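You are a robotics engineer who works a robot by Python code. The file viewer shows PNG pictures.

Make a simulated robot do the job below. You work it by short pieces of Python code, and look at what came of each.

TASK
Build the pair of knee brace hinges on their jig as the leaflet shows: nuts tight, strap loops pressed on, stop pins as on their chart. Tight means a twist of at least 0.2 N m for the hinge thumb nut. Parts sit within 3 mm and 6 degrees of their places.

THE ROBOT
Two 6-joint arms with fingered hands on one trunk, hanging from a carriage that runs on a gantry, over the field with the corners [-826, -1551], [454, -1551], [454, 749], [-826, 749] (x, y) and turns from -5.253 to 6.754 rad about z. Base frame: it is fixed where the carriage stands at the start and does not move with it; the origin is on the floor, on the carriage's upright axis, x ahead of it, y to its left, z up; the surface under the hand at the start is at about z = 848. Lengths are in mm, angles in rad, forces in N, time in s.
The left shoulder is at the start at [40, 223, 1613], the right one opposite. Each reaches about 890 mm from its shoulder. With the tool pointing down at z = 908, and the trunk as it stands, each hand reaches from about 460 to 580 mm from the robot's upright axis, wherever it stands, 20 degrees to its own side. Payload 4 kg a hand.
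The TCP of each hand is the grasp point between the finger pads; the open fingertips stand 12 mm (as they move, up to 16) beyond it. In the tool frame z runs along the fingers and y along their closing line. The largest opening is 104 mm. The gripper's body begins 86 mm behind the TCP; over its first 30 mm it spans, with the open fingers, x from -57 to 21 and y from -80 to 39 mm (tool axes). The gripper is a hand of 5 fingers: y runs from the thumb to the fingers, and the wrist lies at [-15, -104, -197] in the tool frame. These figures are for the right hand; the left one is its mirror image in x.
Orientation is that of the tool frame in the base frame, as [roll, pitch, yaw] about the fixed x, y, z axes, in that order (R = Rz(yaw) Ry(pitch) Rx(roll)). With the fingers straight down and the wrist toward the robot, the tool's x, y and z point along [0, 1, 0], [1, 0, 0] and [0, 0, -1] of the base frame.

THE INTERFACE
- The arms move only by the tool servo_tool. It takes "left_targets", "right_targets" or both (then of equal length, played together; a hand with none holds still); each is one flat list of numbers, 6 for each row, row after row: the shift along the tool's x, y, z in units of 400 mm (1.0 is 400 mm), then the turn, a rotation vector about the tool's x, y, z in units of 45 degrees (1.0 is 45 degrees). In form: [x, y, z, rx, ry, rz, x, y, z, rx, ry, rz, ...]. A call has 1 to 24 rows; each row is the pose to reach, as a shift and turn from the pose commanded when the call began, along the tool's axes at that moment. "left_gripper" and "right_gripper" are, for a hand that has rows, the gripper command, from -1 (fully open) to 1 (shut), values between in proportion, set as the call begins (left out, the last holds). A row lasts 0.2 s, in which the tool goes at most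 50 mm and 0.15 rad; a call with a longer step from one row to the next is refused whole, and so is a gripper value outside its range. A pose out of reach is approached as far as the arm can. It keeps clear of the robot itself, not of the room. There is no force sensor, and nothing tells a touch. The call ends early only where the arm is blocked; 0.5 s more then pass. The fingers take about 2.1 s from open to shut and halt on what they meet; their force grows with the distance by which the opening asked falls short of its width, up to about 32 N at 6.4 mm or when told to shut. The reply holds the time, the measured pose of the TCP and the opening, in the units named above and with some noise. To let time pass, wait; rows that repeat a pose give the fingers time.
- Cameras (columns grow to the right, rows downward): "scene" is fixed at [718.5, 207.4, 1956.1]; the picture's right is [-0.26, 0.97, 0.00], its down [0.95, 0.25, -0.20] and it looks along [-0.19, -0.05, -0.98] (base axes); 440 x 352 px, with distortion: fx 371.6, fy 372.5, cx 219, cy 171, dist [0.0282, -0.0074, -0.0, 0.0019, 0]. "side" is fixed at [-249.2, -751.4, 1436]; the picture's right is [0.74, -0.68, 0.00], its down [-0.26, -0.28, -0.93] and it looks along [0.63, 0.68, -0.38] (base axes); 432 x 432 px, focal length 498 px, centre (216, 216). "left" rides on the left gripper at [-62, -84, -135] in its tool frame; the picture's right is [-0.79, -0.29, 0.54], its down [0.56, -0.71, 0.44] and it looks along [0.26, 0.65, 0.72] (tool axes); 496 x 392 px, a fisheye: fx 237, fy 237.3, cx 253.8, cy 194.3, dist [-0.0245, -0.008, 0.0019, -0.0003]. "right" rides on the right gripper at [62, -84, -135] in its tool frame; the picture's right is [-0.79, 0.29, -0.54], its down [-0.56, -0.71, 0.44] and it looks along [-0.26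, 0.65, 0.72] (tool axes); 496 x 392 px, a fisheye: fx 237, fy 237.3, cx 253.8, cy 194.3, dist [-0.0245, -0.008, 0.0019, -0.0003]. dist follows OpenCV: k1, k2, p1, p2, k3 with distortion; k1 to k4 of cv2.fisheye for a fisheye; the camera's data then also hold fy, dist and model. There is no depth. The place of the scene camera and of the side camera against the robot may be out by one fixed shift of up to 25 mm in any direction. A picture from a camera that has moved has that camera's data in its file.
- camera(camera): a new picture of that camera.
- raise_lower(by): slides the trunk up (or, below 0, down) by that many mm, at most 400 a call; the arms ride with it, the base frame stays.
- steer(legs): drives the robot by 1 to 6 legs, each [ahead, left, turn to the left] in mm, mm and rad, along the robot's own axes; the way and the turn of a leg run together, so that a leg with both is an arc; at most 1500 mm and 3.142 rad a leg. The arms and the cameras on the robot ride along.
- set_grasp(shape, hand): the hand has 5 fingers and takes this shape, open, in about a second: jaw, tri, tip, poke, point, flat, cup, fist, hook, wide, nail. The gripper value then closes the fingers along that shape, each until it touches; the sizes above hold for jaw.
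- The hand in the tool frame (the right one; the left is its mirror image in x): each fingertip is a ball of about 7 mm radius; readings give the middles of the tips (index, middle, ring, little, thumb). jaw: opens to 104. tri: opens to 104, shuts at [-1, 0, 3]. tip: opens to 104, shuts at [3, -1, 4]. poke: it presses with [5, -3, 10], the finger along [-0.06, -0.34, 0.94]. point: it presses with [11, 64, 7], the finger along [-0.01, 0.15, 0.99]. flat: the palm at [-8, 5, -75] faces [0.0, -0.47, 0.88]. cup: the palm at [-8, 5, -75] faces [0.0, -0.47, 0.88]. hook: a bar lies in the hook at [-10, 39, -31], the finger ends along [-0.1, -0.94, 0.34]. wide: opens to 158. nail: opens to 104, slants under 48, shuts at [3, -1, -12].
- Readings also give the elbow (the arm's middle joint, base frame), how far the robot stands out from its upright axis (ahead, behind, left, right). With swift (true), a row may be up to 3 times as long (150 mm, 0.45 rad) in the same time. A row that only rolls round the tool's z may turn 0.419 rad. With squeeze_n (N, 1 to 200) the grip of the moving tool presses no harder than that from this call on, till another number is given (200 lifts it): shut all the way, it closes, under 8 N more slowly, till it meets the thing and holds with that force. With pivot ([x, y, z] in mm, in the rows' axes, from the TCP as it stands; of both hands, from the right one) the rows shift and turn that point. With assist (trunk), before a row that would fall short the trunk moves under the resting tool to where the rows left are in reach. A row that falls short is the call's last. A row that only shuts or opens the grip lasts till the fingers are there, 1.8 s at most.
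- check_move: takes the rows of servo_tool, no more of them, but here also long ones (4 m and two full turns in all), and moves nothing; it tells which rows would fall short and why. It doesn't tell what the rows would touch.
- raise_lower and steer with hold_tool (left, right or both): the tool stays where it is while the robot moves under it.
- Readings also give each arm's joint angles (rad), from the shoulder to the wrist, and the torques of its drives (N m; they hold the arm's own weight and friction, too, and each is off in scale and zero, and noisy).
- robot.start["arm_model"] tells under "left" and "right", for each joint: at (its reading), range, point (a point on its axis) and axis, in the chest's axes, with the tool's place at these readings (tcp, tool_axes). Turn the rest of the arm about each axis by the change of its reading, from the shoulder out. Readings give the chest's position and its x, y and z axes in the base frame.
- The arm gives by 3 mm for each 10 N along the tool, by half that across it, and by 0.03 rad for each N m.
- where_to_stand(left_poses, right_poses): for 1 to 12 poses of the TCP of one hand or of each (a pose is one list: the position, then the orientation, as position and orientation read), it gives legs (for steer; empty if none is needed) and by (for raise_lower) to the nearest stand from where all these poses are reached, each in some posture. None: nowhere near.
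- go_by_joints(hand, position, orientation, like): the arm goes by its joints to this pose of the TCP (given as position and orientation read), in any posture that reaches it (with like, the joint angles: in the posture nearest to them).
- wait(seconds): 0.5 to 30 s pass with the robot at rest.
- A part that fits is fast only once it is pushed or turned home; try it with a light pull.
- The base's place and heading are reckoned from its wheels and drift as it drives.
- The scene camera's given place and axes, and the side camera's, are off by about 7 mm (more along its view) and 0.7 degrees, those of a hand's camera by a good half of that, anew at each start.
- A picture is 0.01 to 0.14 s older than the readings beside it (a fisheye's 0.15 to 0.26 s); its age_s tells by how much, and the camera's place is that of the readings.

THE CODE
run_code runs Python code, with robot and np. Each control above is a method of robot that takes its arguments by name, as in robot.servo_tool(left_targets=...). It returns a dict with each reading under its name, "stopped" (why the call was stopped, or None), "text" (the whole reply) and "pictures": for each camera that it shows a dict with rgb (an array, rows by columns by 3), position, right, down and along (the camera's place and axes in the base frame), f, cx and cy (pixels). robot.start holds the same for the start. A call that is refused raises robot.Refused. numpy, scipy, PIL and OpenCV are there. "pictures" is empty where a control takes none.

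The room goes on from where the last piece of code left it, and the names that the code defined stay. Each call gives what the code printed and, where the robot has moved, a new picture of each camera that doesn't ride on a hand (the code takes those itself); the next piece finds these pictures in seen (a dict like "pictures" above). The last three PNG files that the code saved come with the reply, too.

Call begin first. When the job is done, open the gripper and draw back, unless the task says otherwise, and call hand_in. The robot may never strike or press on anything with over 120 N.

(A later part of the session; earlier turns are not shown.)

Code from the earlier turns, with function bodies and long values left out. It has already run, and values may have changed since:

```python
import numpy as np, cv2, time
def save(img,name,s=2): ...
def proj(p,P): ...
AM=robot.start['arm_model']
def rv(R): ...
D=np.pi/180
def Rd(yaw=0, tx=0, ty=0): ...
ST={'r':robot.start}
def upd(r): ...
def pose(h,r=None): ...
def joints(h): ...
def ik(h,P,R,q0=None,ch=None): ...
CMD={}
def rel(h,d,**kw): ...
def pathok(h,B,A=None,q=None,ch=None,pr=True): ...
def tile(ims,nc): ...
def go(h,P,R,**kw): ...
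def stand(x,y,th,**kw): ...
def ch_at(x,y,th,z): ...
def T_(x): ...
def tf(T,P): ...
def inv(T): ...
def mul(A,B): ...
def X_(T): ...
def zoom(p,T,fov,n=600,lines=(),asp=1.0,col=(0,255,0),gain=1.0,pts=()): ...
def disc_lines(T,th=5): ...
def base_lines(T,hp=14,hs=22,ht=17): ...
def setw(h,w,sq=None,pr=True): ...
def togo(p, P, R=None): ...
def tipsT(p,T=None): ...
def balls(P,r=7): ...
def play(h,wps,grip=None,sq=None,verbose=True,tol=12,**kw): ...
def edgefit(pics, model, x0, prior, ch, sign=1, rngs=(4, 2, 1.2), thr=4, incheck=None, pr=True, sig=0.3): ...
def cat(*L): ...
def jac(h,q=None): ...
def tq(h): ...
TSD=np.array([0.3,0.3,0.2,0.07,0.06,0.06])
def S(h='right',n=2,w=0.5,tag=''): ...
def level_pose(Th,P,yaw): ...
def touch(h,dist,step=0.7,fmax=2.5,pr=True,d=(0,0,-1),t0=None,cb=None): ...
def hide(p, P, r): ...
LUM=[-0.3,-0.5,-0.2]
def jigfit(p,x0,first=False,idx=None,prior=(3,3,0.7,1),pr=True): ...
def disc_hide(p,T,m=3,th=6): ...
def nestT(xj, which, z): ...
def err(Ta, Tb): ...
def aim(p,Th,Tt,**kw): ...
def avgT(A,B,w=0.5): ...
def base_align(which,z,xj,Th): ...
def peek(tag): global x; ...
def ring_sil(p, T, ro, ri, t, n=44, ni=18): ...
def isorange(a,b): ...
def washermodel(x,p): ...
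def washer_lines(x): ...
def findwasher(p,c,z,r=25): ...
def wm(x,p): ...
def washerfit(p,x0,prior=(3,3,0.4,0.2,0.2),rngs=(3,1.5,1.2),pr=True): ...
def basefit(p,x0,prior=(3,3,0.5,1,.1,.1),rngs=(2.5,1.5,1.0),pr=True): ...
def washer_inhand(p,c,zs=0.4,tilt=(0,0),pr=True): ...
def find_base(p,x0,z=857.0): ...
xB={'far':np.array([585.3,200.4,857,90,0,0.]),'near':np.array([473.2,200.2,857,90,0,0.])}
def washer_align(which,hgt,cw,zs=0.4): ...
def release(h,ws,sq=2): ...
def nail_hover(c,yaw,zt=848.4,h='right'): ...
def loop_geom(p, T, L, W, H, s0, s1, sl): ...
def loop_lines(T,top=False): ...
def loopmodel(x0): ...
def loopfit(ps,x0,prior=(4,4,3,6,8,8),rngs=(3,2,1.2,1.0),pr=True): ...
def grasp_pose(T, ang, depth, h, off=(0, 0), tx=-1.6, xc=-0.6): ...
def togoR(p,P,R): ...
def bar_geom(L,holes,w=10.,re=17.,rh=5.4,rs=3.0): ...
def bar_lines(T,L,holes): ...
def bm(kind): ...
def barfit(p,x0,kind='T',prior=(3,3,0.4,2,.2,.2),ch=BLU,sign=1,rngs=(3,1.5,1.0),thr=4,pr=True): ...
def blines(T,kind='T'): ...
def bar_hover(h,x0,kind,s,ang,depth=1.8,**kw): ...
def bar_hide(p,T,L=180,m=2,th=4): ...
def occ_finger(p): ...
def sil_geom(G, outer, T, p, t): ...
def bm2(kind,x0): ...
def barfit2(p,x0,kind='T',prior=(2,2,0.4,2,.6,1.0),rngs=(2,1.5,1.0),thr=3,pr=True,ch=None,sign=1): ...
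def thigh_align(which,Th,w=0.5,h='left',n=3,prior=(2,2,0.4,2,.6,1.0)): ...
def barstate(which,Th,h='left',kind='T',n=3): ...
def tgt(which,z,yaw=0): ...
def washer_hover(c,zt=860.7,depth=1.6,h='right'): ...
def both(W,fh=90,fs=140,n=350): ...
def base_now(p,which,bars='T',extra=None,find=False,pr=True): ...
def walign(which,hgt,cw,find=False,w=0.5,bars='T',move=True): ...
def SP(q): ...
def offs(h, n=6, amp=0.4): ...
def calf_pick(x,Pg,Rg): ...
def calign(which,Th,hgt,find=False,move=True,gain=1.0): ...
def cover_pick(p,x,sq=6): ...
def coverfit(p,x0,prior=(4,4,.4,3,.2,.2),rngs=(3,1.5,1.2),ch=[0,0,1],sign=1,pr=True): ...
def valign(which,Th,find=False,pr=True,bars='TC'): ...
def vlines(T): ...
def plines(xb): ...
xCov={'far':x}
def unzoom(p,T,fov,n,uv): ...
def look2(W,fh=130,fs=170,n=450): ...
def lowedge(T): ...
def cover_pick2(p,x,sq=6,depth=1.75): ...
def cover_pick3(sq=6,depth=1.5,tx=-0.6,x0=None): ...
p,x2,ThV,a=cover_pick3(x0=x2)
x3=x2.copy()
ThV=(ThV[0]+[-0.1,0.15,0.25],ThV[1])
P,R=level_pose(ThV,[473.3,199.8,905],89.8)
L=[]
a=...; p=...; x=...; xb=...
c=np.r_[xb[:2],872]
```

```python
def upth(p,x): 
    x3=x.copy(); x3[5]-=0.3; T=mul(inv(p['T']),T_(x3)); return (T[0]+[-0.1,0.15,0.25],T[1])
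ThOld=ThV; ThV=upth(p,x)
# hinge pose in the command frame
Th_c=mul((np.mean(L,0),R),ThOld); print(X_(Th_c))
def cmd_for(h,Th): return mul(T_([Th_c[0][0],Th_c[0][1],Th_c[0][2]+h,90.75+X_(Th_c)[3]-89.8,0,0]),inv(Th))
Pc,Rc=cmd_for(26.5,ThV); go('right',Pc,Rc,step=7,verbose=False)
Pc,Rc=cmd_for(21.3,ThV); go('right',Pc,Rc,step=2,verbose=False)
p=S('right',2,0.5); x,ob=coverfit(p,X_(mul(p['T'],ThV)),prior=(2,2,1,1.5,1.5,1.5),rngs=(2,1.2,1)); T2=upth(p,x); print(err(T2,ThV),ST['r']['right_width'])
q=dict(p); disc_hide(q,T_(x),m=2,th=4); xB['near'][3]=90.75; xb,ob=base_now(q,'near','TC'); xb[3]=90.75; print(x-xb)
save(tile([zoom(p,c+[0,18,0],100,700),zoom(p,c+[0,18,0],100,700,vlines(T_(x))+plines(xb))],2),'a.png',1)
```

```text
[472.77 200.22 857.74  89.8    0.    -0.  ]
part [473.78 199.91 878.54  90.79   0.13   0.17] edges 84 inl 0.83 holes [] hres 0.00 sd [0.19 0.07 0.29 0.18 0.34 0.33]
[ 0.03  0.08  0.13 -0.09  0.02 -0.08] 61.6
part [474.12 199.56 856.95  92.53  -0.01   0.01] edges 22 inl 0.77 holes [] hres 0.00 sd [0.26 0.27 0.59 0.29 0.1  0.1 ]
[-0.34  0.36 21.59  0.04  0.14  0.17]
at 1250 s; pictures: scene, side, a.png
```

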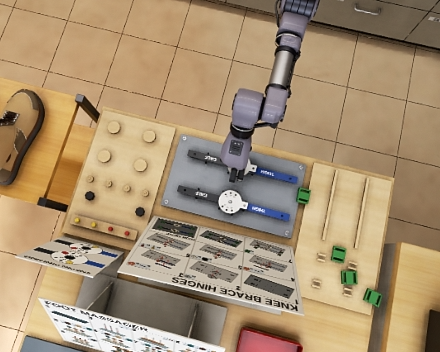

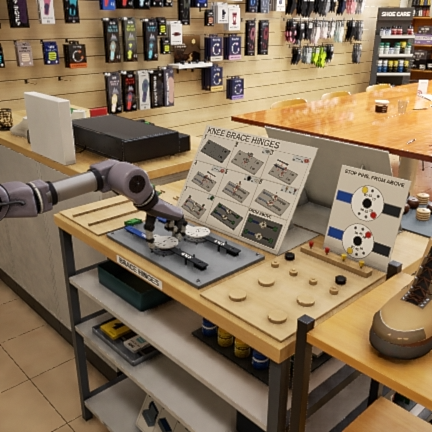

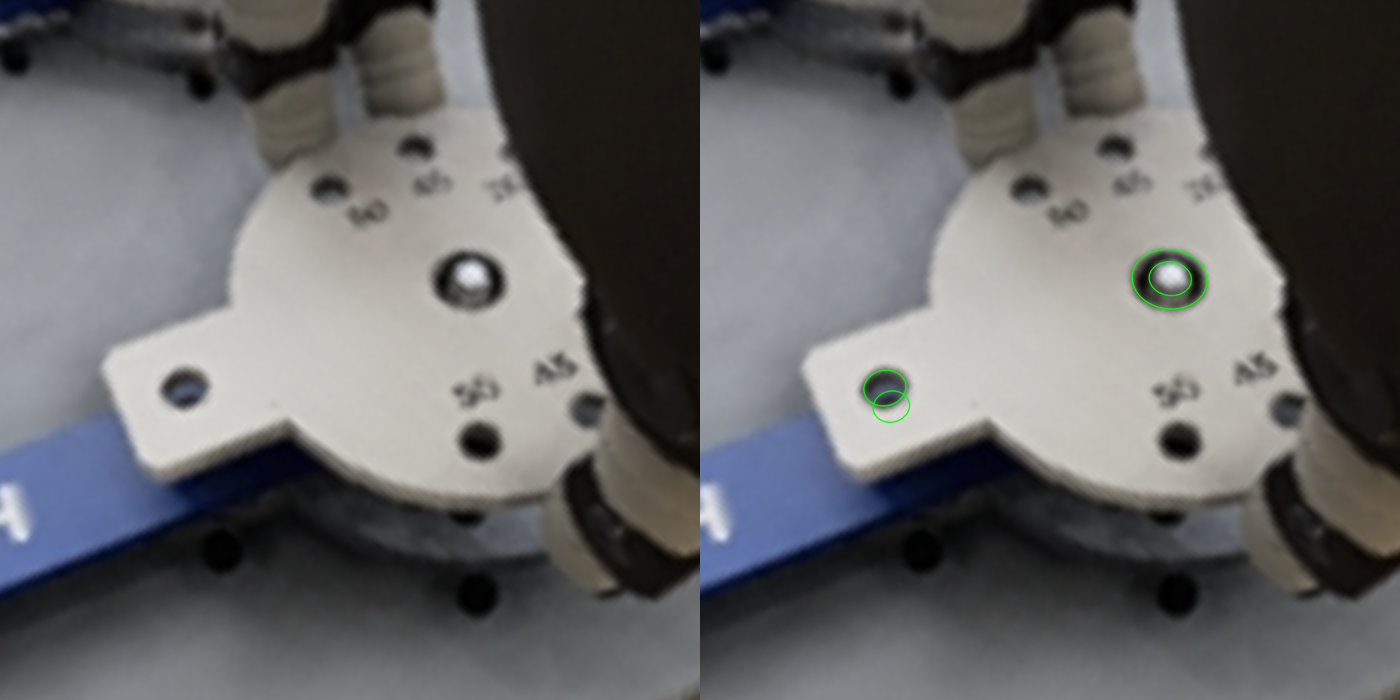

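```python
rel('right',[0.4,-0.35,0],verbose=False)
rel('right',[0,0,-4.6],step=1.2,verbose=False)
p=S('right',2,0.5); x,ob=coverfit(p,X_(mul(p['T'],ThV)),prior=(2,2,1,1.5,1.5,1.5),rngs=(3,2,1.2,1)); T2=upth(p,x); print(err(T2,ThV),ST['r']['right_width'])
save(tile([zoom(p,c+[0,18,0],100,700),zoom(p,c+[0,18,0],100,700,vlines(mul(p['T'],ThV)))],2),'a.png',1)
```

```text
part [474.28 199.29 874.66  91.92  -1.11   0.04] edges 73 inl 0.81 holes [] hres 0.00 sd [0.2  0.08 0.32 0.19 0.41 0.39]
[-0.87  0.72 -0.49 -0.28 -1.27 -1.25] 56.1
at 1252 s; pictures: scene, side, a.png
```

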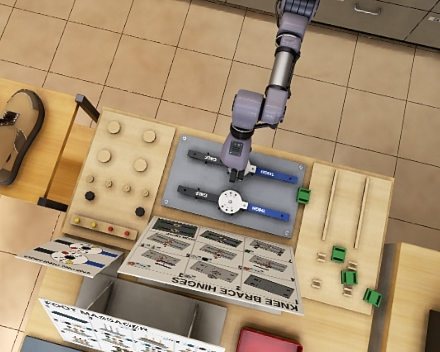

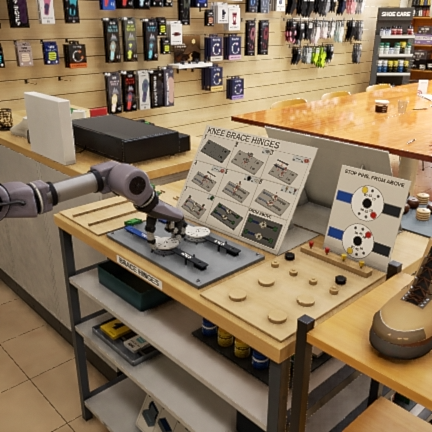

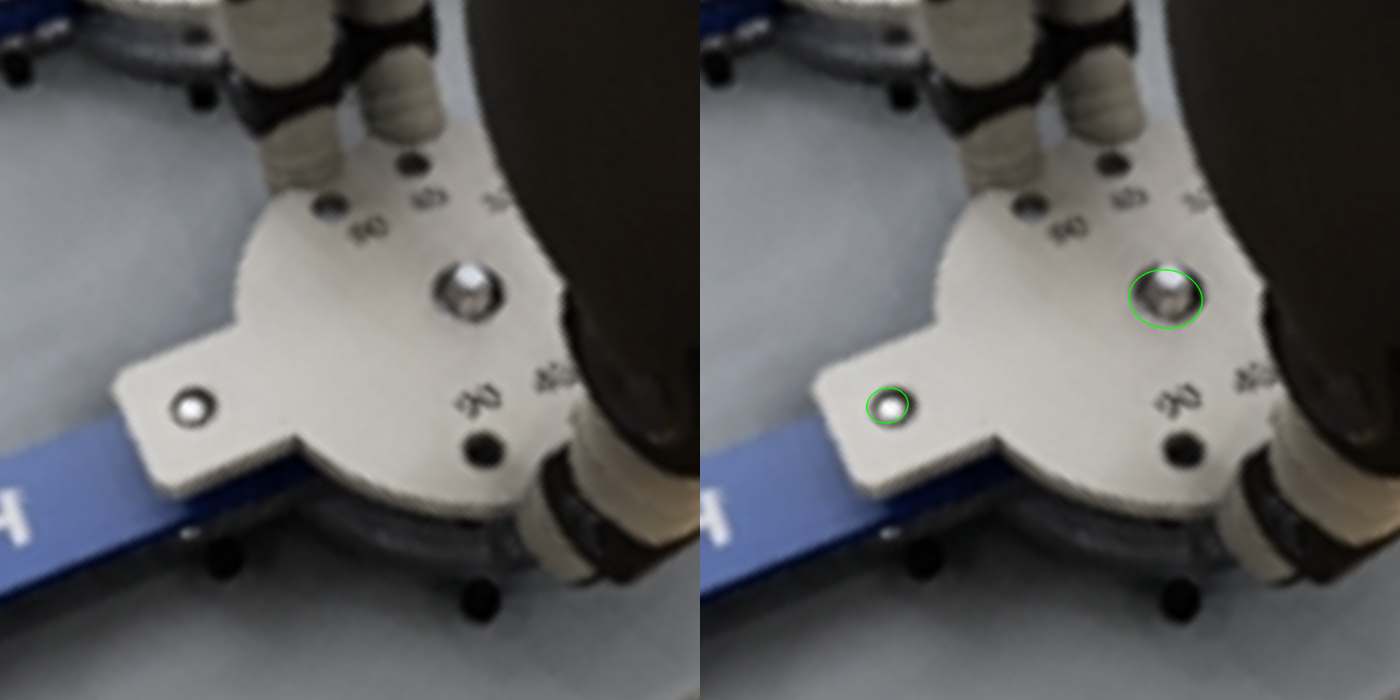

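```python
setw('right',78)
p=S('right',2); x,ob=coverfit(p,[474,199.8,872.5,90.7,0,0],prior=(3,3,2,2,2,2),rngs=(4,2.5,1.5,1.2))
save(tile([zoom(p,c+[0,18,0],100,700),zoom(p,c+[0,18,0],100,700,disc_lines(T_(x))+vlines(T_(x)))],2),'a.png',1)
```

```text
right w 79.7 idx [10.5 46.   3.7] mid [-10.5  45.7   4. ] thumb [ -0.1 -46.5   2.4]
part [473.57 199.04 872.44  90.58   0.     0.64] edges 103 inl 0.80 holes [] hres 0.00 sd [0.18 0.08 0.29 0.16 0.29 0.25]
at 1255 s; pictures: scene, side, a.png
```

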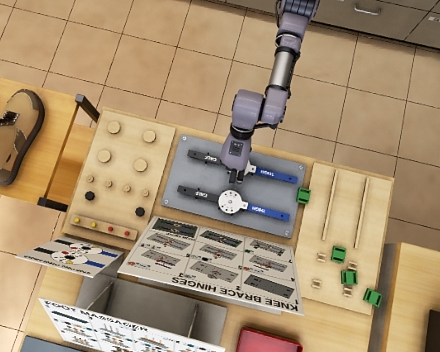

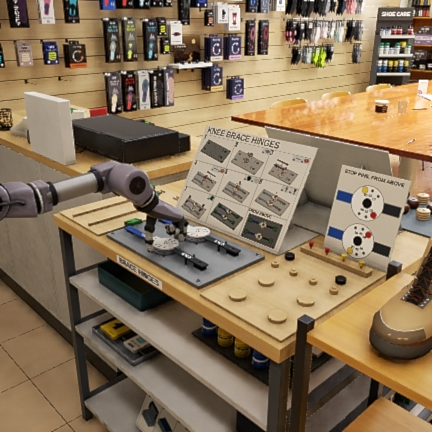

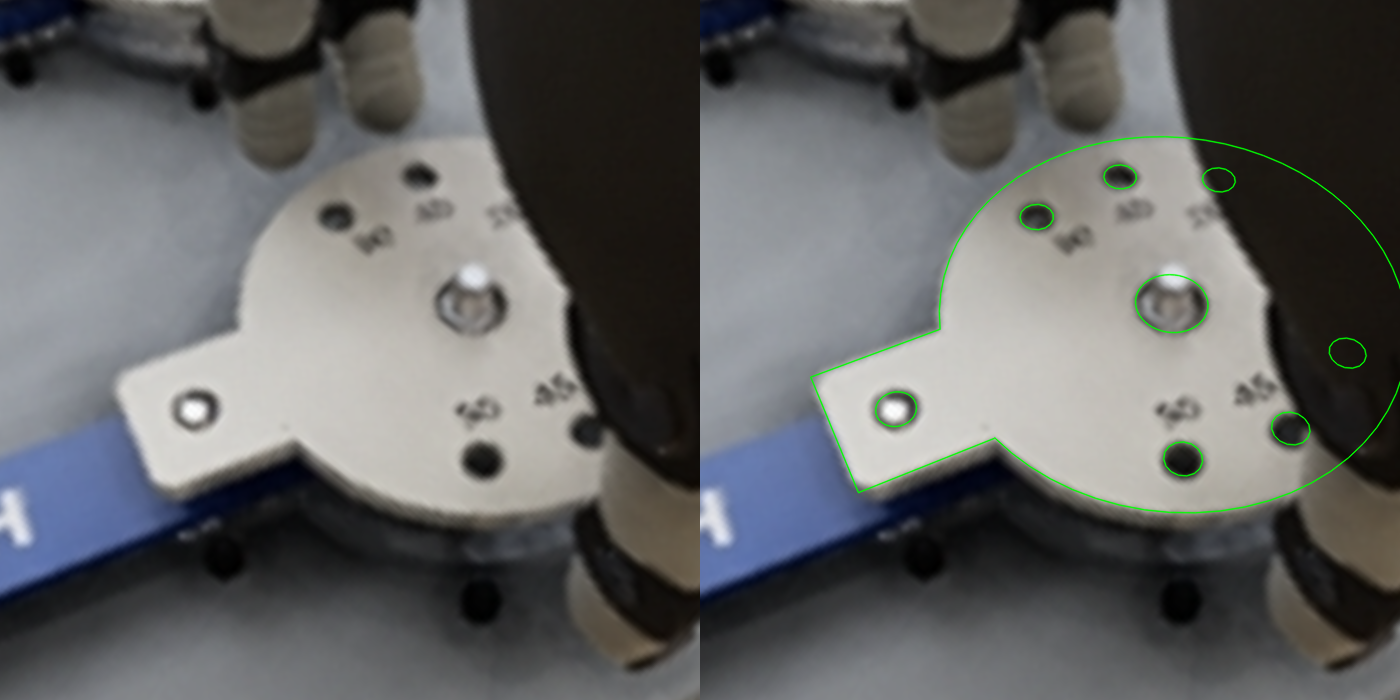

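```python
rel('right',[0,0,12],step=6,verbose=False); rel('right',[0,-30,20],verbose=False)
p=S('right',3); x,ob=coverfit(p,[473.5,199.5,872.3,90.6,0,0],prior=(3,3,2,2,2,2)); xf,ob=coverfit(p,[586.5,200.5,872.3,90.2,0,0],prior=(3,3,2,2,2,2)); xCov['near']=x; xCov['far']=xf
setw('right',42,sq=200,pr=False)
go('right',[480,190,940],Rd(0,-1.0),verbose=False)
stand(130,230,0)
NP=[]
for P,yaw in (([670,-75,905],0),([660,-110,885],20),([680,-60,890],-25),([680,-52,880],0)):
    go('right',P,Rd(yaw,-1),verbose=False); NP.append(S('right',3))
save(tile([zoom(q,[680,-50,853],60,450,gain=2.0) for q in NP],2),'a.png',1)
```

```text
part [473.83 199.2  873.4   90.31  -0.04  -0.02] edges 148 inl 0.84 holes [] hres 0.00 sd [0.09 0.05 0.2  0.13 0.25 0.25]
part [586.6  200.58 872.95  90.18  -0.3    0.05] edges 131 inl 0.88 holes [] hres 0.00 sd [0.46 0.07 0.4  0.24 0.21 0.21]
drive None [125.3, 231.7, -0.008] [124.4, 231.6, 1422.6]
at 1270 s; pictures: scene, side, a.png
```

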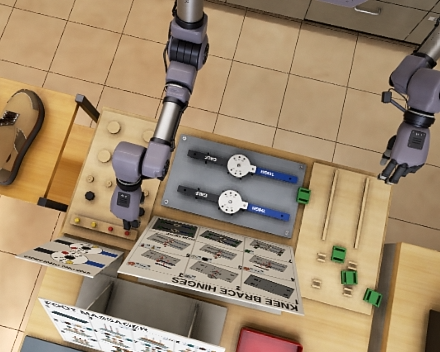

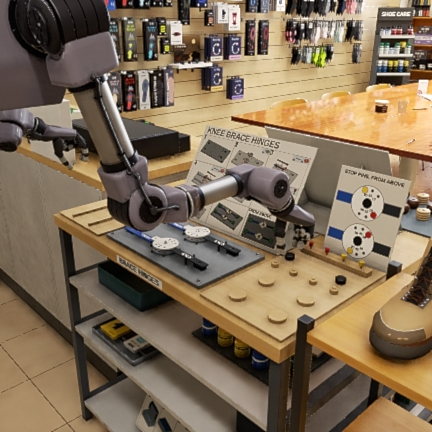

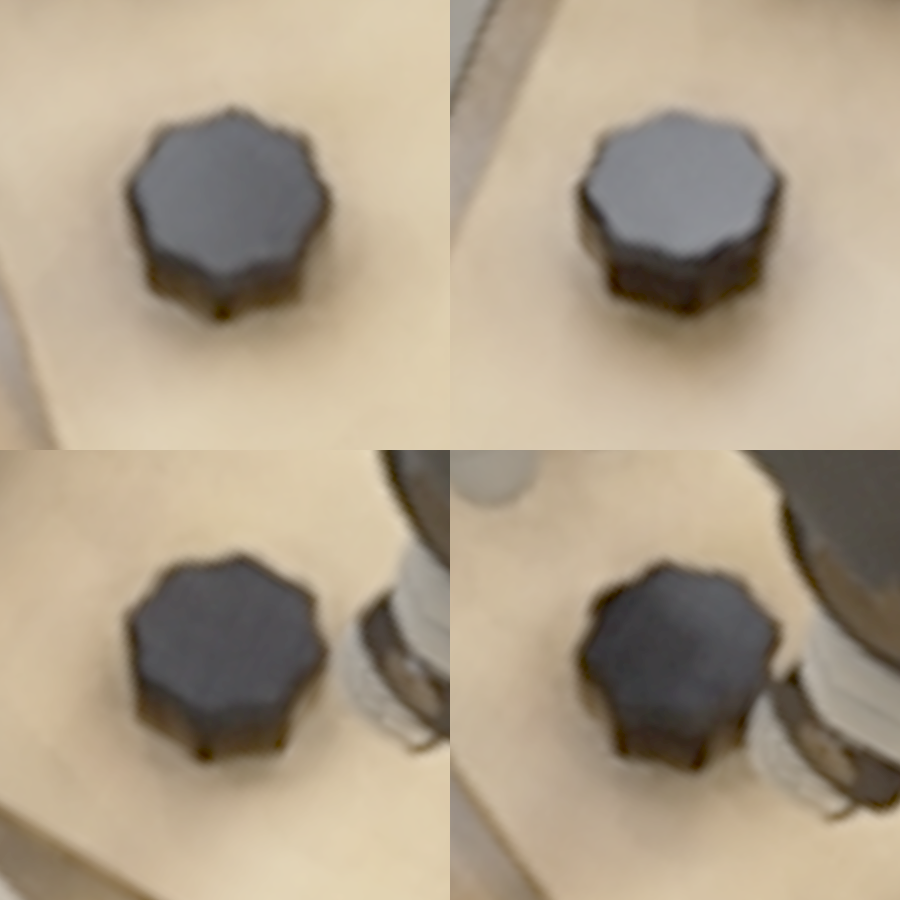

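```python
NUT=dict(R=13.2,r=11.6,H=12.5)
def nut_ring(ph,R,r,n=4):
    a=(np.arange(8*n)/(8*n))*2*np.pi; rr=r+(R-r)*(0.5+0.5*np.cos(8*a))**1.3; a=a+ph*D
    return np.stack([rr*np.cos(a),rr*np.sin(a),0*a],1)
def nut_geom(p,x,x0,R,r,H,n=6):
    # x: top centre, phase, tilts. silhouette: far half on top, near half at the foot
    T=T_([x[0],x[1],x[2],0,x[4],x[5]]); P=nut_ring(x[3],R,r,n); P0=nut_ring(x0[3],NUT['R'],NUT['r'],n)
    Tn=np.roll(P,-1,0)-np.roll(P,1,0); Tn/=np.linalg.norm(Tn,axis=1,keepdims=True); N=np.cross(Tn,[0,0,1.])
    c=tf(inv(T_([x0[0],x0[1],x0[2],0,x0[4],x0[5]])),p['position']); v=c*[1,1,0]; v/=np.linalg.norm(v); k=P0@v/np.linalg.norm(P0,axis=1)
    P[k>0,2]-=H; vis=(k<0.05)|(k>0.55); vis&=~((k>0)&(k<0.55))
    return tf(T,P),N@T[1].T,Tn@T[1].T,vis
def nutfit(ps,x0,prior=(3,3,1,15,.2,.2),rngs=(3,2,1.2),free=False,pr=True,ch=LUM,thr=8):
    x0=np.array(x0,float)
    if free:
        m=lambda x,p:nut_geom(p,x[:6],x0,*x[6:]); return edgefit(ps,m,np.r_[x0,list(NUT.values())],np.r_[prior,1,1,2],ch,1,rngs=rngs,thr=thr,pr=pr,sig=0.4)
    m=lambda x,p:nut_geom(p,x,x0,*NUT.values()); return edgefit(ps,m,x0,prior,ch,1,rngs=rngs,thr=thr,pr=pr,sig=0.4)
def nut_lines(x):
    T=T_([x[0],x[1],x[2],0,x[4],x[5]]); P=nut_ring(x[3],NUT['R'],NUT['r'],6); P=np.r_[P,P[:1]]; return [tf(T,P),tf(T,P-[0,0,NUT['H']])]
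for ph in (0,15,30): xN,ob=nutfit(NP,[680.5,-50.5,859.2,ph,0,0],free=True)
for q in NP: nutfit([q],xN[:6],free=True,prior=(3,3,.3,15,.2,.2))
NUT.update(R=xN[6],r=xN[7],H=xN[8])
save(tile([zoom(q,[680,-50,853],60,450,nut_lines(xN),gain=2.0) for q in NP],2),'a.png',1)
print(AM['right']['range'])
```

```text
edge [680.18 -50.57 860.93  -2.79  -0.     0.02  12.37  13.48  10.61] n 153 med 0.36 inl 0.65 sd [0.12 0.07 0.28 1.54 0.2  0.2  0.13 0.12 0.45]
edge [680.18 -50.56 860.77  19.01  -0.     0.01  13.66  12.55  10.33] n 153 med 0.34 inl 0.67 sd [0.12 0.07 0.25 0.97 0.2  0.2  0.11 0.11 0.41]
edge [680.22 -50.6  860.76  18.77  -0.     0.02  13.41  13.    10.53] n 135 med 0.28 inl 0.78 sd [0.12 0.08 0.25 1.1  0.2  0.2  0.11 0.12 0.4 ]
edge [680.1  -50.38 860.76  19.     0.     0.03  13.71  12.48  10.73] n 39 med 0.14 inl 1.00 sd [0.27 0.15 0.3  1.42 0.2  0.2  0.2  0.18 0.91]
edge [680.41 -50.68 860.77  19.68  -0.     0.04  13.71  12.65  10.22] n 40 med 0.15 inl 1.00 sd [0.33 0.13 0.3  1.57 0.2  0.2  0.18 0.19 0.67]
edge [680.6  -50.96 860.76  19.28   0.01   0.01  13.6   12.39  10.15] n 39 med 0.16 inl 0.95 sd [0.17 0.24 0.3  1.35 0.2  0.2  0.17 0.17 0.75]
edge [679.65 -50.44 860.76  18.8   -0.01   0.03  13.48  12.28  10.81] n 34 med 0.15 inl 0.97 sd [0.3  0.2  0.3  1.48 0.2  0.2  0.24 0.21 0.9 ]
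[[-1.15192, 2.96706], [-0.15, 2.56563], [0.0, 0.0], [0.42, 2.51327], [-2.86234, 2.86234], [-2.00713, 2.00713], [-3.00197, 3.00197]]
at 1270 s; pictures: a.png
```

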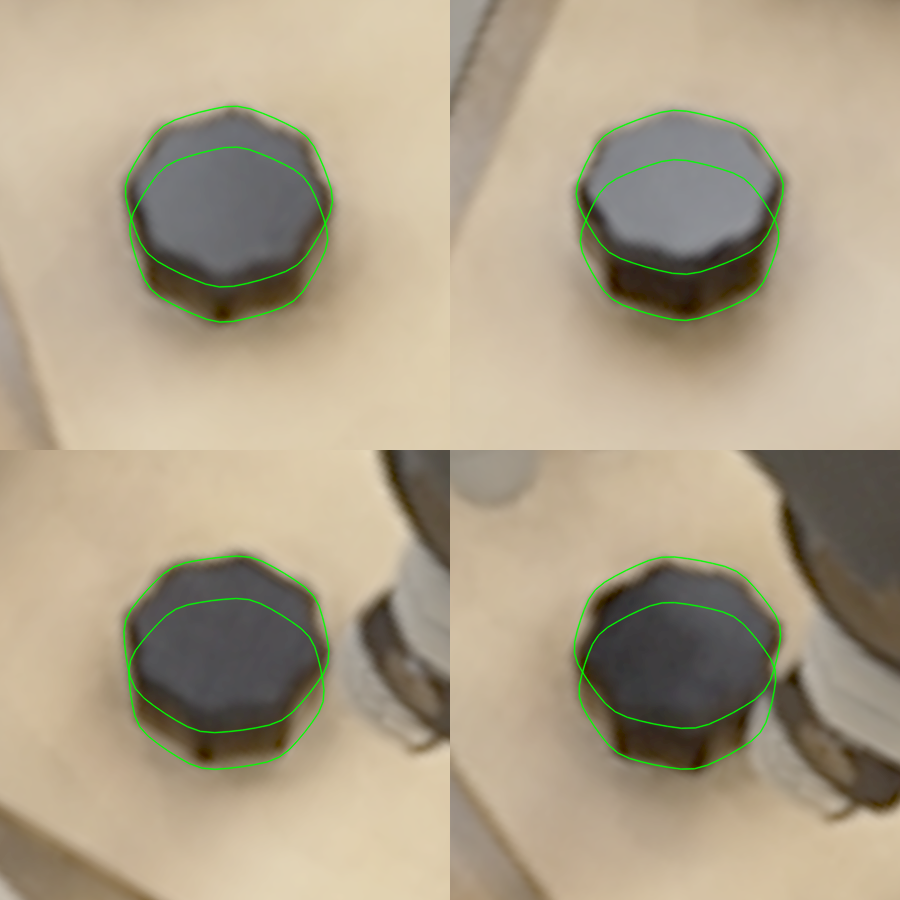

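```python
NUT.update(R=13.6,r=12.4,H=10.5)
import time; t=time.time()
def yawrange(a,b,z=884,cz=1423,h='right',m0=0.08):
    ch=ch_at(0,0,0,cz); q0,e,m=ik(h,[a,b,z],Rd(20,-1),np.array([0.1,0,0,1.4,0,-0.9,0]),ch)
    if e>1 or m<m0: return None
    out=[]
    for sg in (-1,1):
        q=q0; y=20
        while abs(y)<200:
            q2,e,m=ik(h,[a,b,z],Rd(y+sg*10,-1),q,ch)
            if e>1 or m<m0 or np.abs(q2-q).max()>0.45: break
            q=q2; y+=sg*10
        out+= [y,np.round(q,2)]
    return out
for a in (400,450,500,550):
    for b in (-280,-340,-400):
        print(a,b,yawrange(a,b))
print(time.time()-t)
```

```text
400 -280 [-10, array([-0.26, -0.03,  0.  ,  1.89, -0.15, -0.98,  0.2 ]), 110, array([ 0.2 ,  0.26,  0.  ,  1.5 ,  0.91, -1.9 , -1.78])]
400 -340 [-60, array([-0.13, -0.06,  0.  ,  1.69, -0.66, -1.24,  1.15]), 110, array([ 0.23,  0.39,  0.  ,  1.4 ,  1.02, -1.88, -1.86])]
400 -400 [-130, array([ 0.24,  0.07,  0.  ,  1.27, -0.47, -1.92,  2.17]), 110, array([ 0.29,  0.49,  0.  ,  1.25,  1.07, -1.87, -1.97])]
450 -280 [-10, array([-0.11, -0.03,  0.  ,  1.76, -0.15, -1.  ,  0.2 ]), 110, array([ 0.38,  0.22,  0.  ,  1.26,  0.84, -1.88, -1.86])]
450 -340 [-60, array([ 0.01, -0.05,  0.  ,  1.54, -0.65, -1.24,  1.16]), 110, array([ 0.43,  0.33,  0.  ,  1.14,  0.91, -1.87, -1.95])]
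450 -400 [-140, array([ 0.47,  0.07,  0.  ,  0.95, -0.39, -1.9 ,  2.36]), 120, array([ 0.59,  0.37,  0.  ,  0.83,  0.8 , -1.91, -2.29])]
500 -280 [-10, array([ 0.03, -0.02,  0.  ,  1.61, -0.15, -0.99,  0.21]), 130, array([ 0.75,  0.12,  0.  ,  0.62,  0.55, -1.86, -2.35])]
500 -340 [-70, array([ 0.21, -0.06,  0.  ,  1.3 , -0.71, -1.31,  1.35]), 110, array([ 0.69,  0.28,  0.  ,  0.72,  0.78, -1.78, -2.11])]
500 -400 [-140, array([ 0.7 ,  0.06,  0.  ,  0.55, -0.39, -1.75,  2.42]), 90, array([ 0.63,  0.42,  0.  ,  0.76,  0.97, -1.65, -1.89])]
550 -280 [-20, array([ 0.19, -0.06,  0.  ,  1.39, -0.33, -0.96,  0.44]), 90, array([ 0.68,  0.2 ,  0.  ,  0.77,  0.81, -1.57, -1.75])]
550 -340 [-110, array([ 0.66, -0.07,  0.  ,  0.59, -0.66, -1.55,  2.08]), 80, array([ 0.67,  0.31,  0.  ,  0.74,  0.9 , -1.5 , -1.69])]
550 -400 [-110, array([ 0.68,  0.03,  0.  ,  0.55, -0.6 , -1.49,  2.03]), 70, array([ 0.72,  0.4 ,  0.  ,  0.61,  0.98, -1.41, -1.67])]
8.047329902648926
at 1270 s; pictures: none, as the robot has not moved
```

```python
def nut_pick(xN,yaw,depth=5.3,sq=6):
    R=Rd(yaw,-1.3); off=R@np.array([-0.8,0.3,3.5]); Ps=[]
    x=np.array(xN[:6],float)
    p=S('right',2)
    for dz in (20,10):
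        Pc,_=togo(p,x[:3]-[0,0,depth]-off,R); go('right',Pc+[0,0,dz],R,step=8,verbose=False)
        p=S('right',3); x,ob=nutfit([p],[*x[:2],860.8,x[3],0,0],prior=(3,3,.3,5,.2,.2)); Pc,_=togo(p,x[:3]-[0,0,depth]-off,R); Ps.append(Pc)
    Pg=np.mean(Ps,0); print(np.array(Ps))
    go('right',Pg+[0,0,3],R,step=4,verbose=False); touch('right',3,1,2.5)
    setw('right',33)
    play('right',[CMD['right']],grip=1,sq=sq,verbose=False); upd(robot.wait(seconds=1.0)); print(ST['r']['right_width'],ST['r']['right_fingertips'])
    rel('right',[0,0,20],step=5,verbose=False)
    p=S('right',3); x2,ob=nutfit([p],[*tf(p['T'],[-0.8,0,3.5-depth]),x[3],0,0],prior=(3,3,.5,10,2,2)); print('in tool',tf(inv(p['T']),x2[:3]))
    return p,x2
p,x2=nut_pick(xN,-20)
save(tile([zoom(p,x2[:3],70,600,gain=2.0),zoom(p,x2[:3],70,600,nut_lines(x2)+balls(tipsT(p)[[0,1,4]]),gain=2.0)],2),'a.png',1)
```

```text
edge [679.58 -50.56 860.77  18.64   0.     0.01] n 35 med 0.17 inl 0.97 sd [0.16 0.18 0.28 1.37 0.2  0.2 ]
edge [681.2  -50.87 860.77  20.    -0.01   0.01] n 35 med 0.12 inl 0.91 sd [0.17 0.18 0.27 1.33 0.2  0.2 ]
[[680.67 -52.31 858.37]
 [680.61 -51.79 858.54]]
touch 860.5:0.5 859.5:3.1 858.5:1.1 F [ 0.2  -1.06  1.11] read [680.9 -50.6 860.5] 
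right w 32.6 idx [ 7.6 23.9  4.4] mid [-9.6 23.7  4.5] thumb [  0.  -26.4   3. ]
14.0 [[5.5, 12.1, 3.7], [-10.2, 12.6, 4.0], [-27.4, -5.5, -65.3], [-43.0, -7.7, -69.8], [-1.4, -23.4, 3.9]]
edge [676.51 -49.59 879.82   9.89   0.14  -0.12] n 10 med 0.08 inl 0.90 sd [0.41 0.31 0.5  2.56 1.97 1.99]
in tool [-0.8  -3.49 -1.83]
at 1281 s; pictures: scene, side, a.png
```

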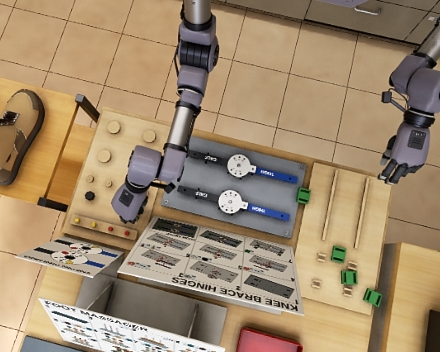

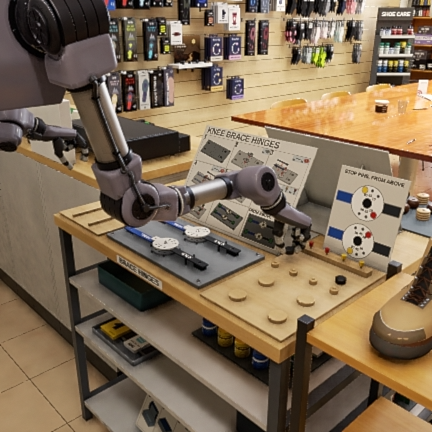

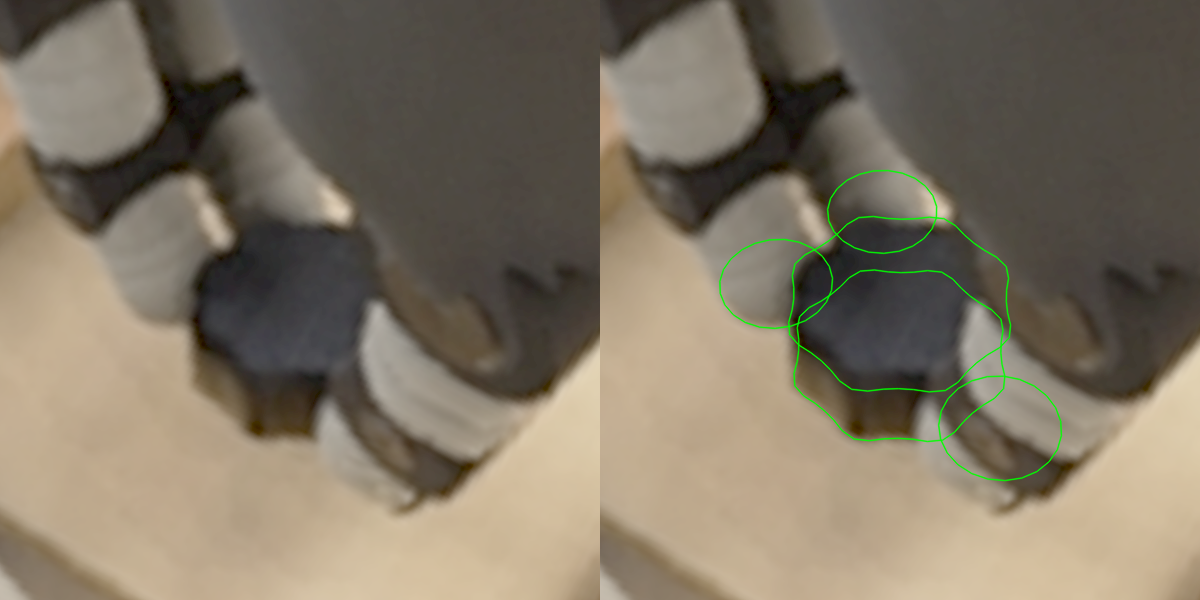

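```python
cN=np.array([-1.0,-3.6,-1.8])
go('right',[640,-70,935],Rd(-5,-1.3),step=10,verbose=False)
stand(-4,321,30*D)
def nutpose(X,yaw,c=None):
    R=Rd(yaw,-1.3); return np.asarray(X,float)-R@(cN if c is None else c),R
go('right',*nutpose([586,200,925],30),step=12,verbose=False)
def turn(X0,X1,y0,y1,c=None,dy=6.5,corr=None,**kw):
    n=max(1,int(np.ceil(abs(y1-y0)/dy))); w=[]
    for k in range(1,n+1):
        t=k/n; y=y0+(y1-y0)*t; X=np.asarray(X0,float)*(1-t)+np.asarray(X1,float)*t
        w.append(nutpose(X+(corr(y) if corr else 0),y,c))
    return play('right',w,verbose=False,**kw)
X=np.array([586,200,912.]); go('right',*nutpose(X,30),step=8,verbose=False)
res=[]; y0=30; ims=[]
for y in (110,80,50,20,-10,-40):
    assert pathok('right',nutpose(X,y),pr=False)[0]
    turn(X,X,y0,y); y0=y
    p=S('right',2); Xn=tf(p['T'],cN); q=dict(p); hide(q,[Xn,Xn-[0,0,10]],15)
    x,ob=coverfit(q,[586.3,200.5,872.5,90.2,0,0],prior=(4,4,.7,2,.3,.3),rngs=(4,2.5,1.5,1.2),pr=False)
    res.append([y,*(Xn-x[:3])]); print(y,'nut-cover',Xn-x[:3],'cover',x[:4],'n',ob[2].sum(),'read-cmd',p['T'][0]-p['cmd'][0],joints('right')); ims.append(zoom(p,[586,200,885],130,400,disc_lines(T_(x)),gain=1.2))
save(tile(ims,3),'a.png',1)
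```

```text
drive None [-6.7, 322.4, 0.524] [-2.9, 321.4, 1423.6]
110 nut-cover [ 1.42  1.02 39.19] cover [585.58 199.36 872.41  90.81] n 86 read-cmd [ 0.99  0.38 -0.41] [ 0.25  0.56  0.    1.36  1.22 -1.58 -1.48]
80 nut-cover [ 0.92  1.15 39.18] cover [585.26 200.58 872.97  90.87] n 100 read-cmd [0.17 1.73 0.14] [ 0.03  0.62  0.    1.6   1.14 -1.2  -0.94]
50 nut-cover [ 1.13  0.86 39.13] cover [585.93 200.33 872.9   90.3 ] n 102 read-cmd [1.07 1.2  0.04] [-0.11  0.55  0.    1.76  0.73 -0.97 -0.31]
20 nut-cover [ 0.65  0.39 39.45] cover [585.33 200.53 872.39  90.32] n 106 read-cmd [-0.04  0.95 -0.16] [-0.13  0.37  0.    1.78  0.19 -0.99  0.3 ]
-10 nut-cover [ 0.07  0.45 39.08] cover [586.21 200.81 872.42  90.55] n 106 read-cmd [ 0.28  1.27 -0.5 ] [-0.06  0.2   0.    1.71 -0.27 -1.15  0.81]
-40 nut-cover [-1.5   0.35 39.83] cover [587.7  200.56 872.29  90.52] n 105 read-cmd [0.21 0.93 0.12] [ 0.06  0.09  0.    1.57 -0.54 -1.4   1.26]
at 1304 s; pictures: scene, side, a.png
```

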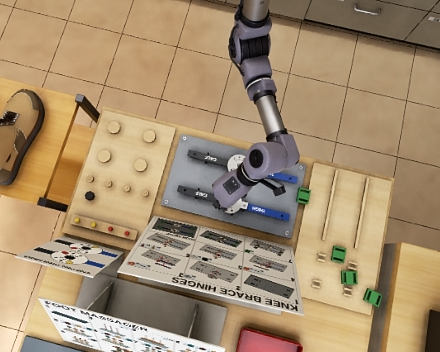

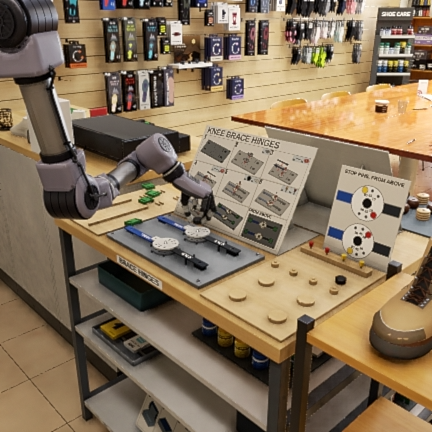

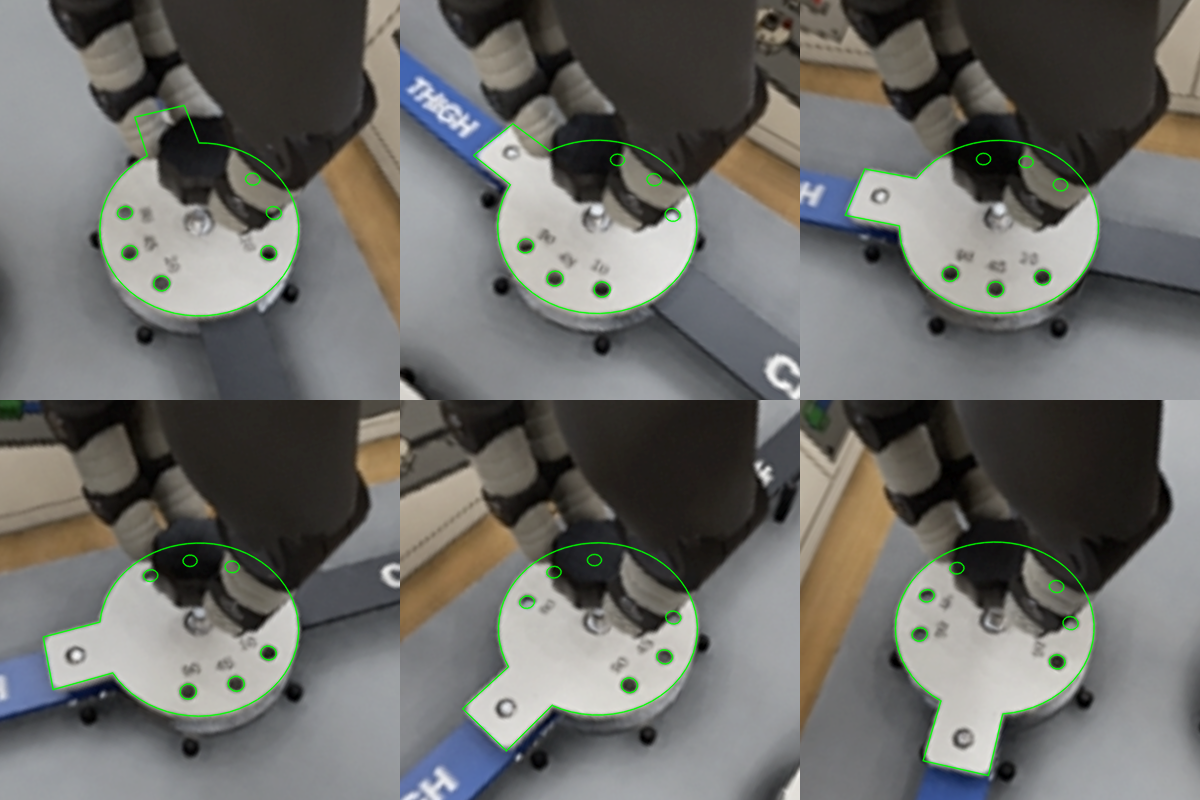

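```python
def corrF(y): 
    t=(y+10)/120.; return -np.array([0.25+1.1*t,0.35+0.8*t,0])
def nstate(which='far',fit=True,n=3,c=None,pr=True):
    p=S('right',n); Xn=tf(p['T'],cN if c is None else c); q=dict(p); hide(q,[Xn,Xn-[0,0,10]],15); x0=xCov[which]
    x,ob=coverfit(q,[x0[0],x0[1],872.5,x0[3],0,0],prior=(4,4,1.0,2,1.5,1.5),rngs=(3,1.5,1.2),pr=False)
    if pr: print('nut-cover',Xn-x[:3],'cover',x,'n',ob[2].sum(),'w',ST['r']['right_width'])
    return p,x,Xn
turn(X,X+corrF(110),-40,110,dy=6.8)
X=np.array([586,200,897.5]); go('right',*nutpose(X+corrF(110),110),step=5,verbose=False)
p,x,Xn=nstate(); e=(Xn-x[:3])*[1,1,0]; X=X-0.7*e; go('right',*nutpose(X+corrF(110)-[0,0,1.5],110),verbose=False)
p,x,Xn=nstate(); e=(Xn-x[:3])*[1,1,0]; rel('right',-0.6*e,verbose=False); X=X-0.6*e
a=zoom(p,[586,200,882],80,600,nut_lines([*Xn,9.9+130,0,0]),gain=1.8)
t0=tq('right'); hit=touch('right',9,0.6,2.5)
p,x,Xn=nstate()
save(tile([a,zoom(p,[586,200,882],80,600,nut_lines([*Xn,9.9+130,0,0]),gain=1.8)],2),'a.png',1)
```

```text
nut-cover [-0.14 -0.32 25.2 ] cover [585.76 200.52 872.73  90.19  -0.81  -0.07] n 69 w 14.1
nut-cover [-0.16 -0.28 23.31] cover [585.9  200.14 872.25  90.43  -1.17   1.25] n 68 w 14.1
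touch 893.7:0.6 893.1:1.0 892.5:0.3 891.9:1.0 891.3:0.8 890.7:0.3 890.1:-0.1 889.5:0.8 888.9:0.2 888.3:2.7 887.7:3.9 F [-3.47 -1.22  3.92] read [582.6 202.9 887.9] HIT
nut-cover [-0.25 -0.83 17.23] cover [585.84 200.65 872.75  89.8   -0.62  -0.96] n 67 w 15.6
at 1317 s; pictures: scene, side, a.png
```

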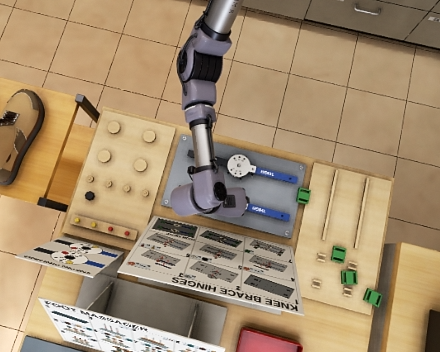

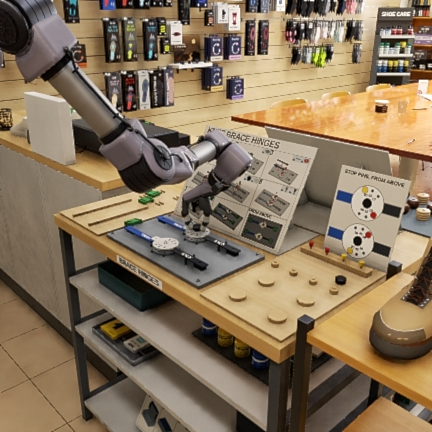

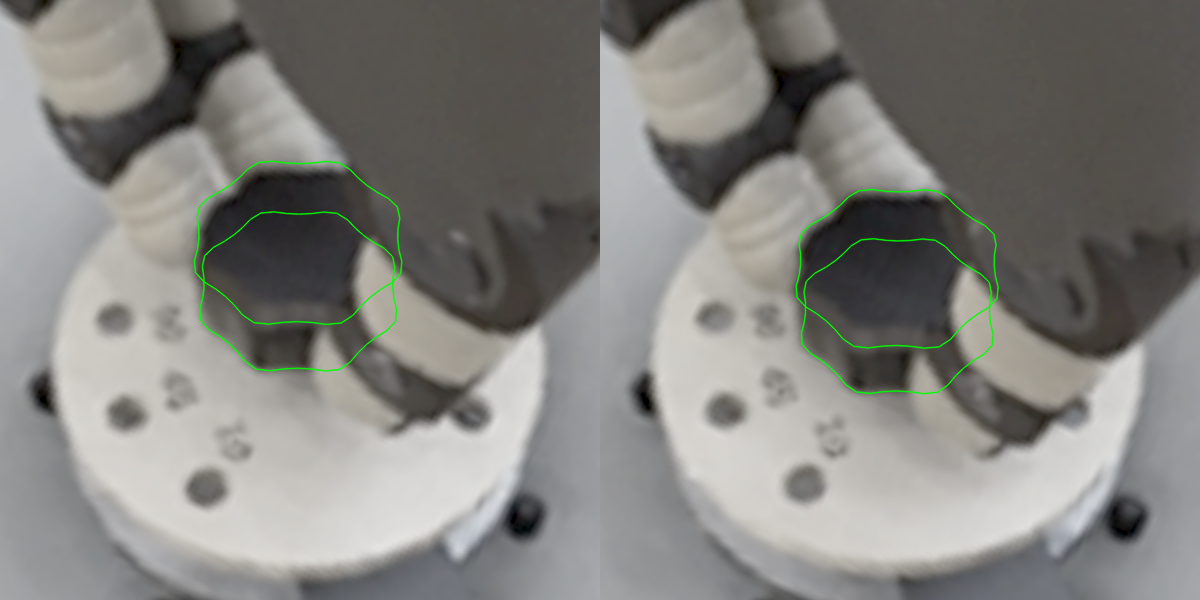

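```python
m=AM['right']; Ra=np.array(m['tool_axes']).T
for i in (4,5,6):
    ax=Ra.T@np.array(m['axis'][i]); pt=Ra.T@(np.array(m['point'][i])-np.array(m['tcp'])); print(i,'axis',ax,'pt',pt,'dist to TCP',np.linalg.norm(np.cross(pt,ax)))
def wrench(h,dt,q=None):
    # world force (N) and moment about the TCP (Nm) on the hand, from a torque change
    J=jac(h,q); A=np.r_[J/TSD[:,None],np.diag([1/8.,1/8.,1/15.,1/.1,1/.1,1/2.])]; b=np.r_[-dt/TSD,np.zeros(6)]
    w=np.linalg.lstsq(A,b,rcond=None)[0]; return w,np.sqrt(np.diag(np.linalg.inv(A.T@A)))
print(wrench('right',np.zeros(6))[1])
Xc=tf(CMD['right'],cN)-corrF(110); print(Xc)
LOG=[]
def stroke(Xa,Xb,y0,y1,n,c=None,corr=None,tag='',ref=None,lim=None):
    out=[]
    for k in range(n):
        ya=y0+(y1-y0)*k/n; yb=y0+(y1-y0)*(k+1)/n
        turn(Xa+(Xb-Xa)*k/n,Xa+(Xb-Xa)*(k+1)/n,ya,yb,c=c,dy=5,corr=corr)
        P,R=pose('right'); out.append(dict(y=yb,tq=tq('right'),q=joints('right'),dP=P-CMD['right'][0],dR=rv(R@CMD['right'][1].T)/D,w=ST['r']['right_width'],tips=np.array(ST['r']['right_fingertips'])[[0,1,4]]))
        if ref is not None:
            w_=wrench('right',out[-1]['tq']-ref(yb))[0]; out[-1]['W']=w_
            if lim and w_[5]>lim: break
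    LOG.append((tag,out))
    return out
o=stroke(Xc,Xc-[0,0,0.5],110,-10,8,corr=corrF,tag='far1')
for r in o: print(r['y'],r['tq'],'dP',r['dP'],'dR',r['dR'],r['w'])
p,x,Xn=nstate()
save(zoom(p,[586,200,882],80,600,nut_lines([*Xn,9.9+10,0,0]),gain=1.8),'a.png',1)
```

```text
4 axis [0.33 0.88 0.35] pt [-135.83 -261.7  -290.59] dist to TCP 175.23150386247465
5 axis [ 0.83 -0.44  0.33] pt [ -15.02 -104.5  -197.2 ] dist to TCP 221.3980013336615
6 axis [-0.   0.6  0.8] pt [ -15.02  -71.4  -153.3 ] dist to TCP 38.302066557923794
[0.52 0.42 0.59 0.09 0.1  0.08]
[586.2 200.4 889.4]
95.0 [10.24 11.99  4.92 -0.47  0.77  0.16] dP [-1.07  0.91  0.68] dR [-0.12  0.05  0.08] 16.2
80.0 [ 9.27 11.1   5.29 -0.45  0.57  0.11] dP [-0.87  1.59  0.64] dR [-0.16  0.09  0.17] 16.3
65.0 [ 6.96 11.76  4.86 -1.14  0.47  0.16] dP [-0.79  0.73  0.61] dR [0.15 0.06 0.33] 15.3
50.0 [ 6.9   9.92  5.04 -1.05  0.65  0.14] dP [-0.77  0.72  0.47] dR [ 0.37 -0.08  0.37] 15.1
35.0 [ 6.02  8.64  5.51 -1.28  0.53  0.15] dP [-0.14  0.15  1.33] dR [-0.06 -0.11  0.08] 14.4
20.0 [ 6.21  7.54  5.5  -1.22  0.29  0.24] dP [-1.25 -0.23  1.29] dR [0.07 0.15 0.35] 15.0
5.0 [ 6.45  6.49  5.53 -1.18  0.19  0.19] dP [-0.65  0.44 -0.84] dR [-0.11 -0.   -0.  ] 15.0
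-10.0 [ 6.84  4.33  5.55 -0.97  0.21  0.28] dP [-0.7  -0.6   0.22] dR [-0.1   0.08  0.1 ] 15.0
nut-cover [-0.36  1.   16.51] cover [586.11 199.9  872.62  90.27   0.38   1.04] n 81 w 15.0
at 1326 s; pictures: scene, side, a.png
```

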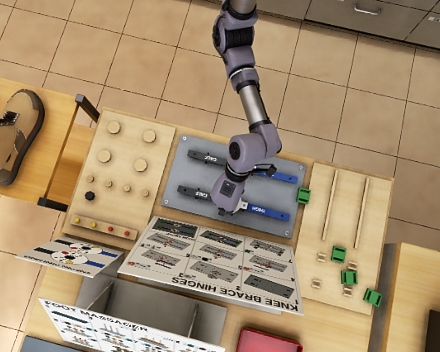

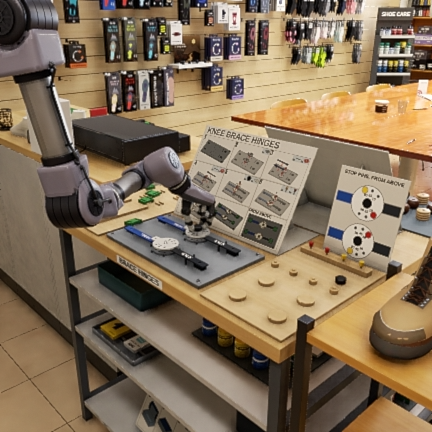

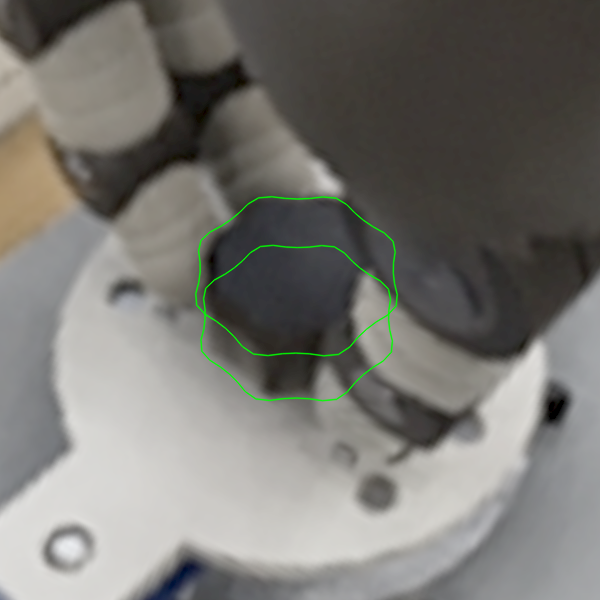

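```python
setw('right',38)
def nutlook(which,ph,zrel=17,pr=True,n=3):
    p=S('right',n); x0=xCov[which]; q=dict(p); hide(q,[[x0[0],x0[1],872.5+zrel],[x0[0],x0[1],878]],15)
    x,ob=coverfit(q,[x0[0],x0[1],872.5,x0[3],0,0],prior=(4,4,1.0,2,.5,.5),rngs=(3,1.5,1.2),pr=False)
    best=None
    for dp in (0,15,-15):
        xn,o2=nutfit([p],[x[0],x[1],x[2]+zrel,ph+dp,0,0],prior=(.3,.3,2,15,.5,.5),rngs=(2.5,1.5,1.2),pr=False)
        pp,u,ok,nn=o2[0]; r=np.abs(((proj(p,nut_geom(p,xn,xn,*NUT.values())[0])-u)*nn).sum(1))[ok]; sc=np.minimum(r,0.6).mean()
        if best is None or sc<best[0]: best=(sc,xn,ok.sum())
    xn=best[1]
    if pr: print('nut-cover',xn[:3]-x[:3],'phase %.1f'%(xn[3]%45),'res %.2f n %d'%(best[0],best[2]),'cover',x)
    return p,x,xn
X=Xc-[0,0,0.5]; XU=X+[0,0,16]
go('right',*nutpose(XU+corrF(-10),-10),step=5,verbose=False)
p,x,xn=nutlook('far',20); a=zoom(p,[586,200,882],80,600,nut_lines(xn),gain=1.5)
turn(XU,XU,-10,110,corr=corrF)
p,x,xn=nutlook('far',20)
save(tile([a,zoom(p,[586,200,882],80,600,nut_lines(xn),gain=1.5)],2),'a.png',1)
```

```text
right w 38.4 idx [ 7.7 26.   4.4] mid [-10.5  26.4   3.9] thumb [ -0.4 -27.2   2.6]
nut-cover [-0.25 -0.34 15.76] phase 25.2 res 0.17 n 28 cover [586.23 199.41 872.74  90.31   0.48   0.29]
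nut-cover [-0.27  0.05 15.65] phase 24.7 res 0.16 n 29 cover [586.32 199.73 872.26  90.06  -0.29   0.12]
at 1334 s; pictures: scene, side, a.png
```

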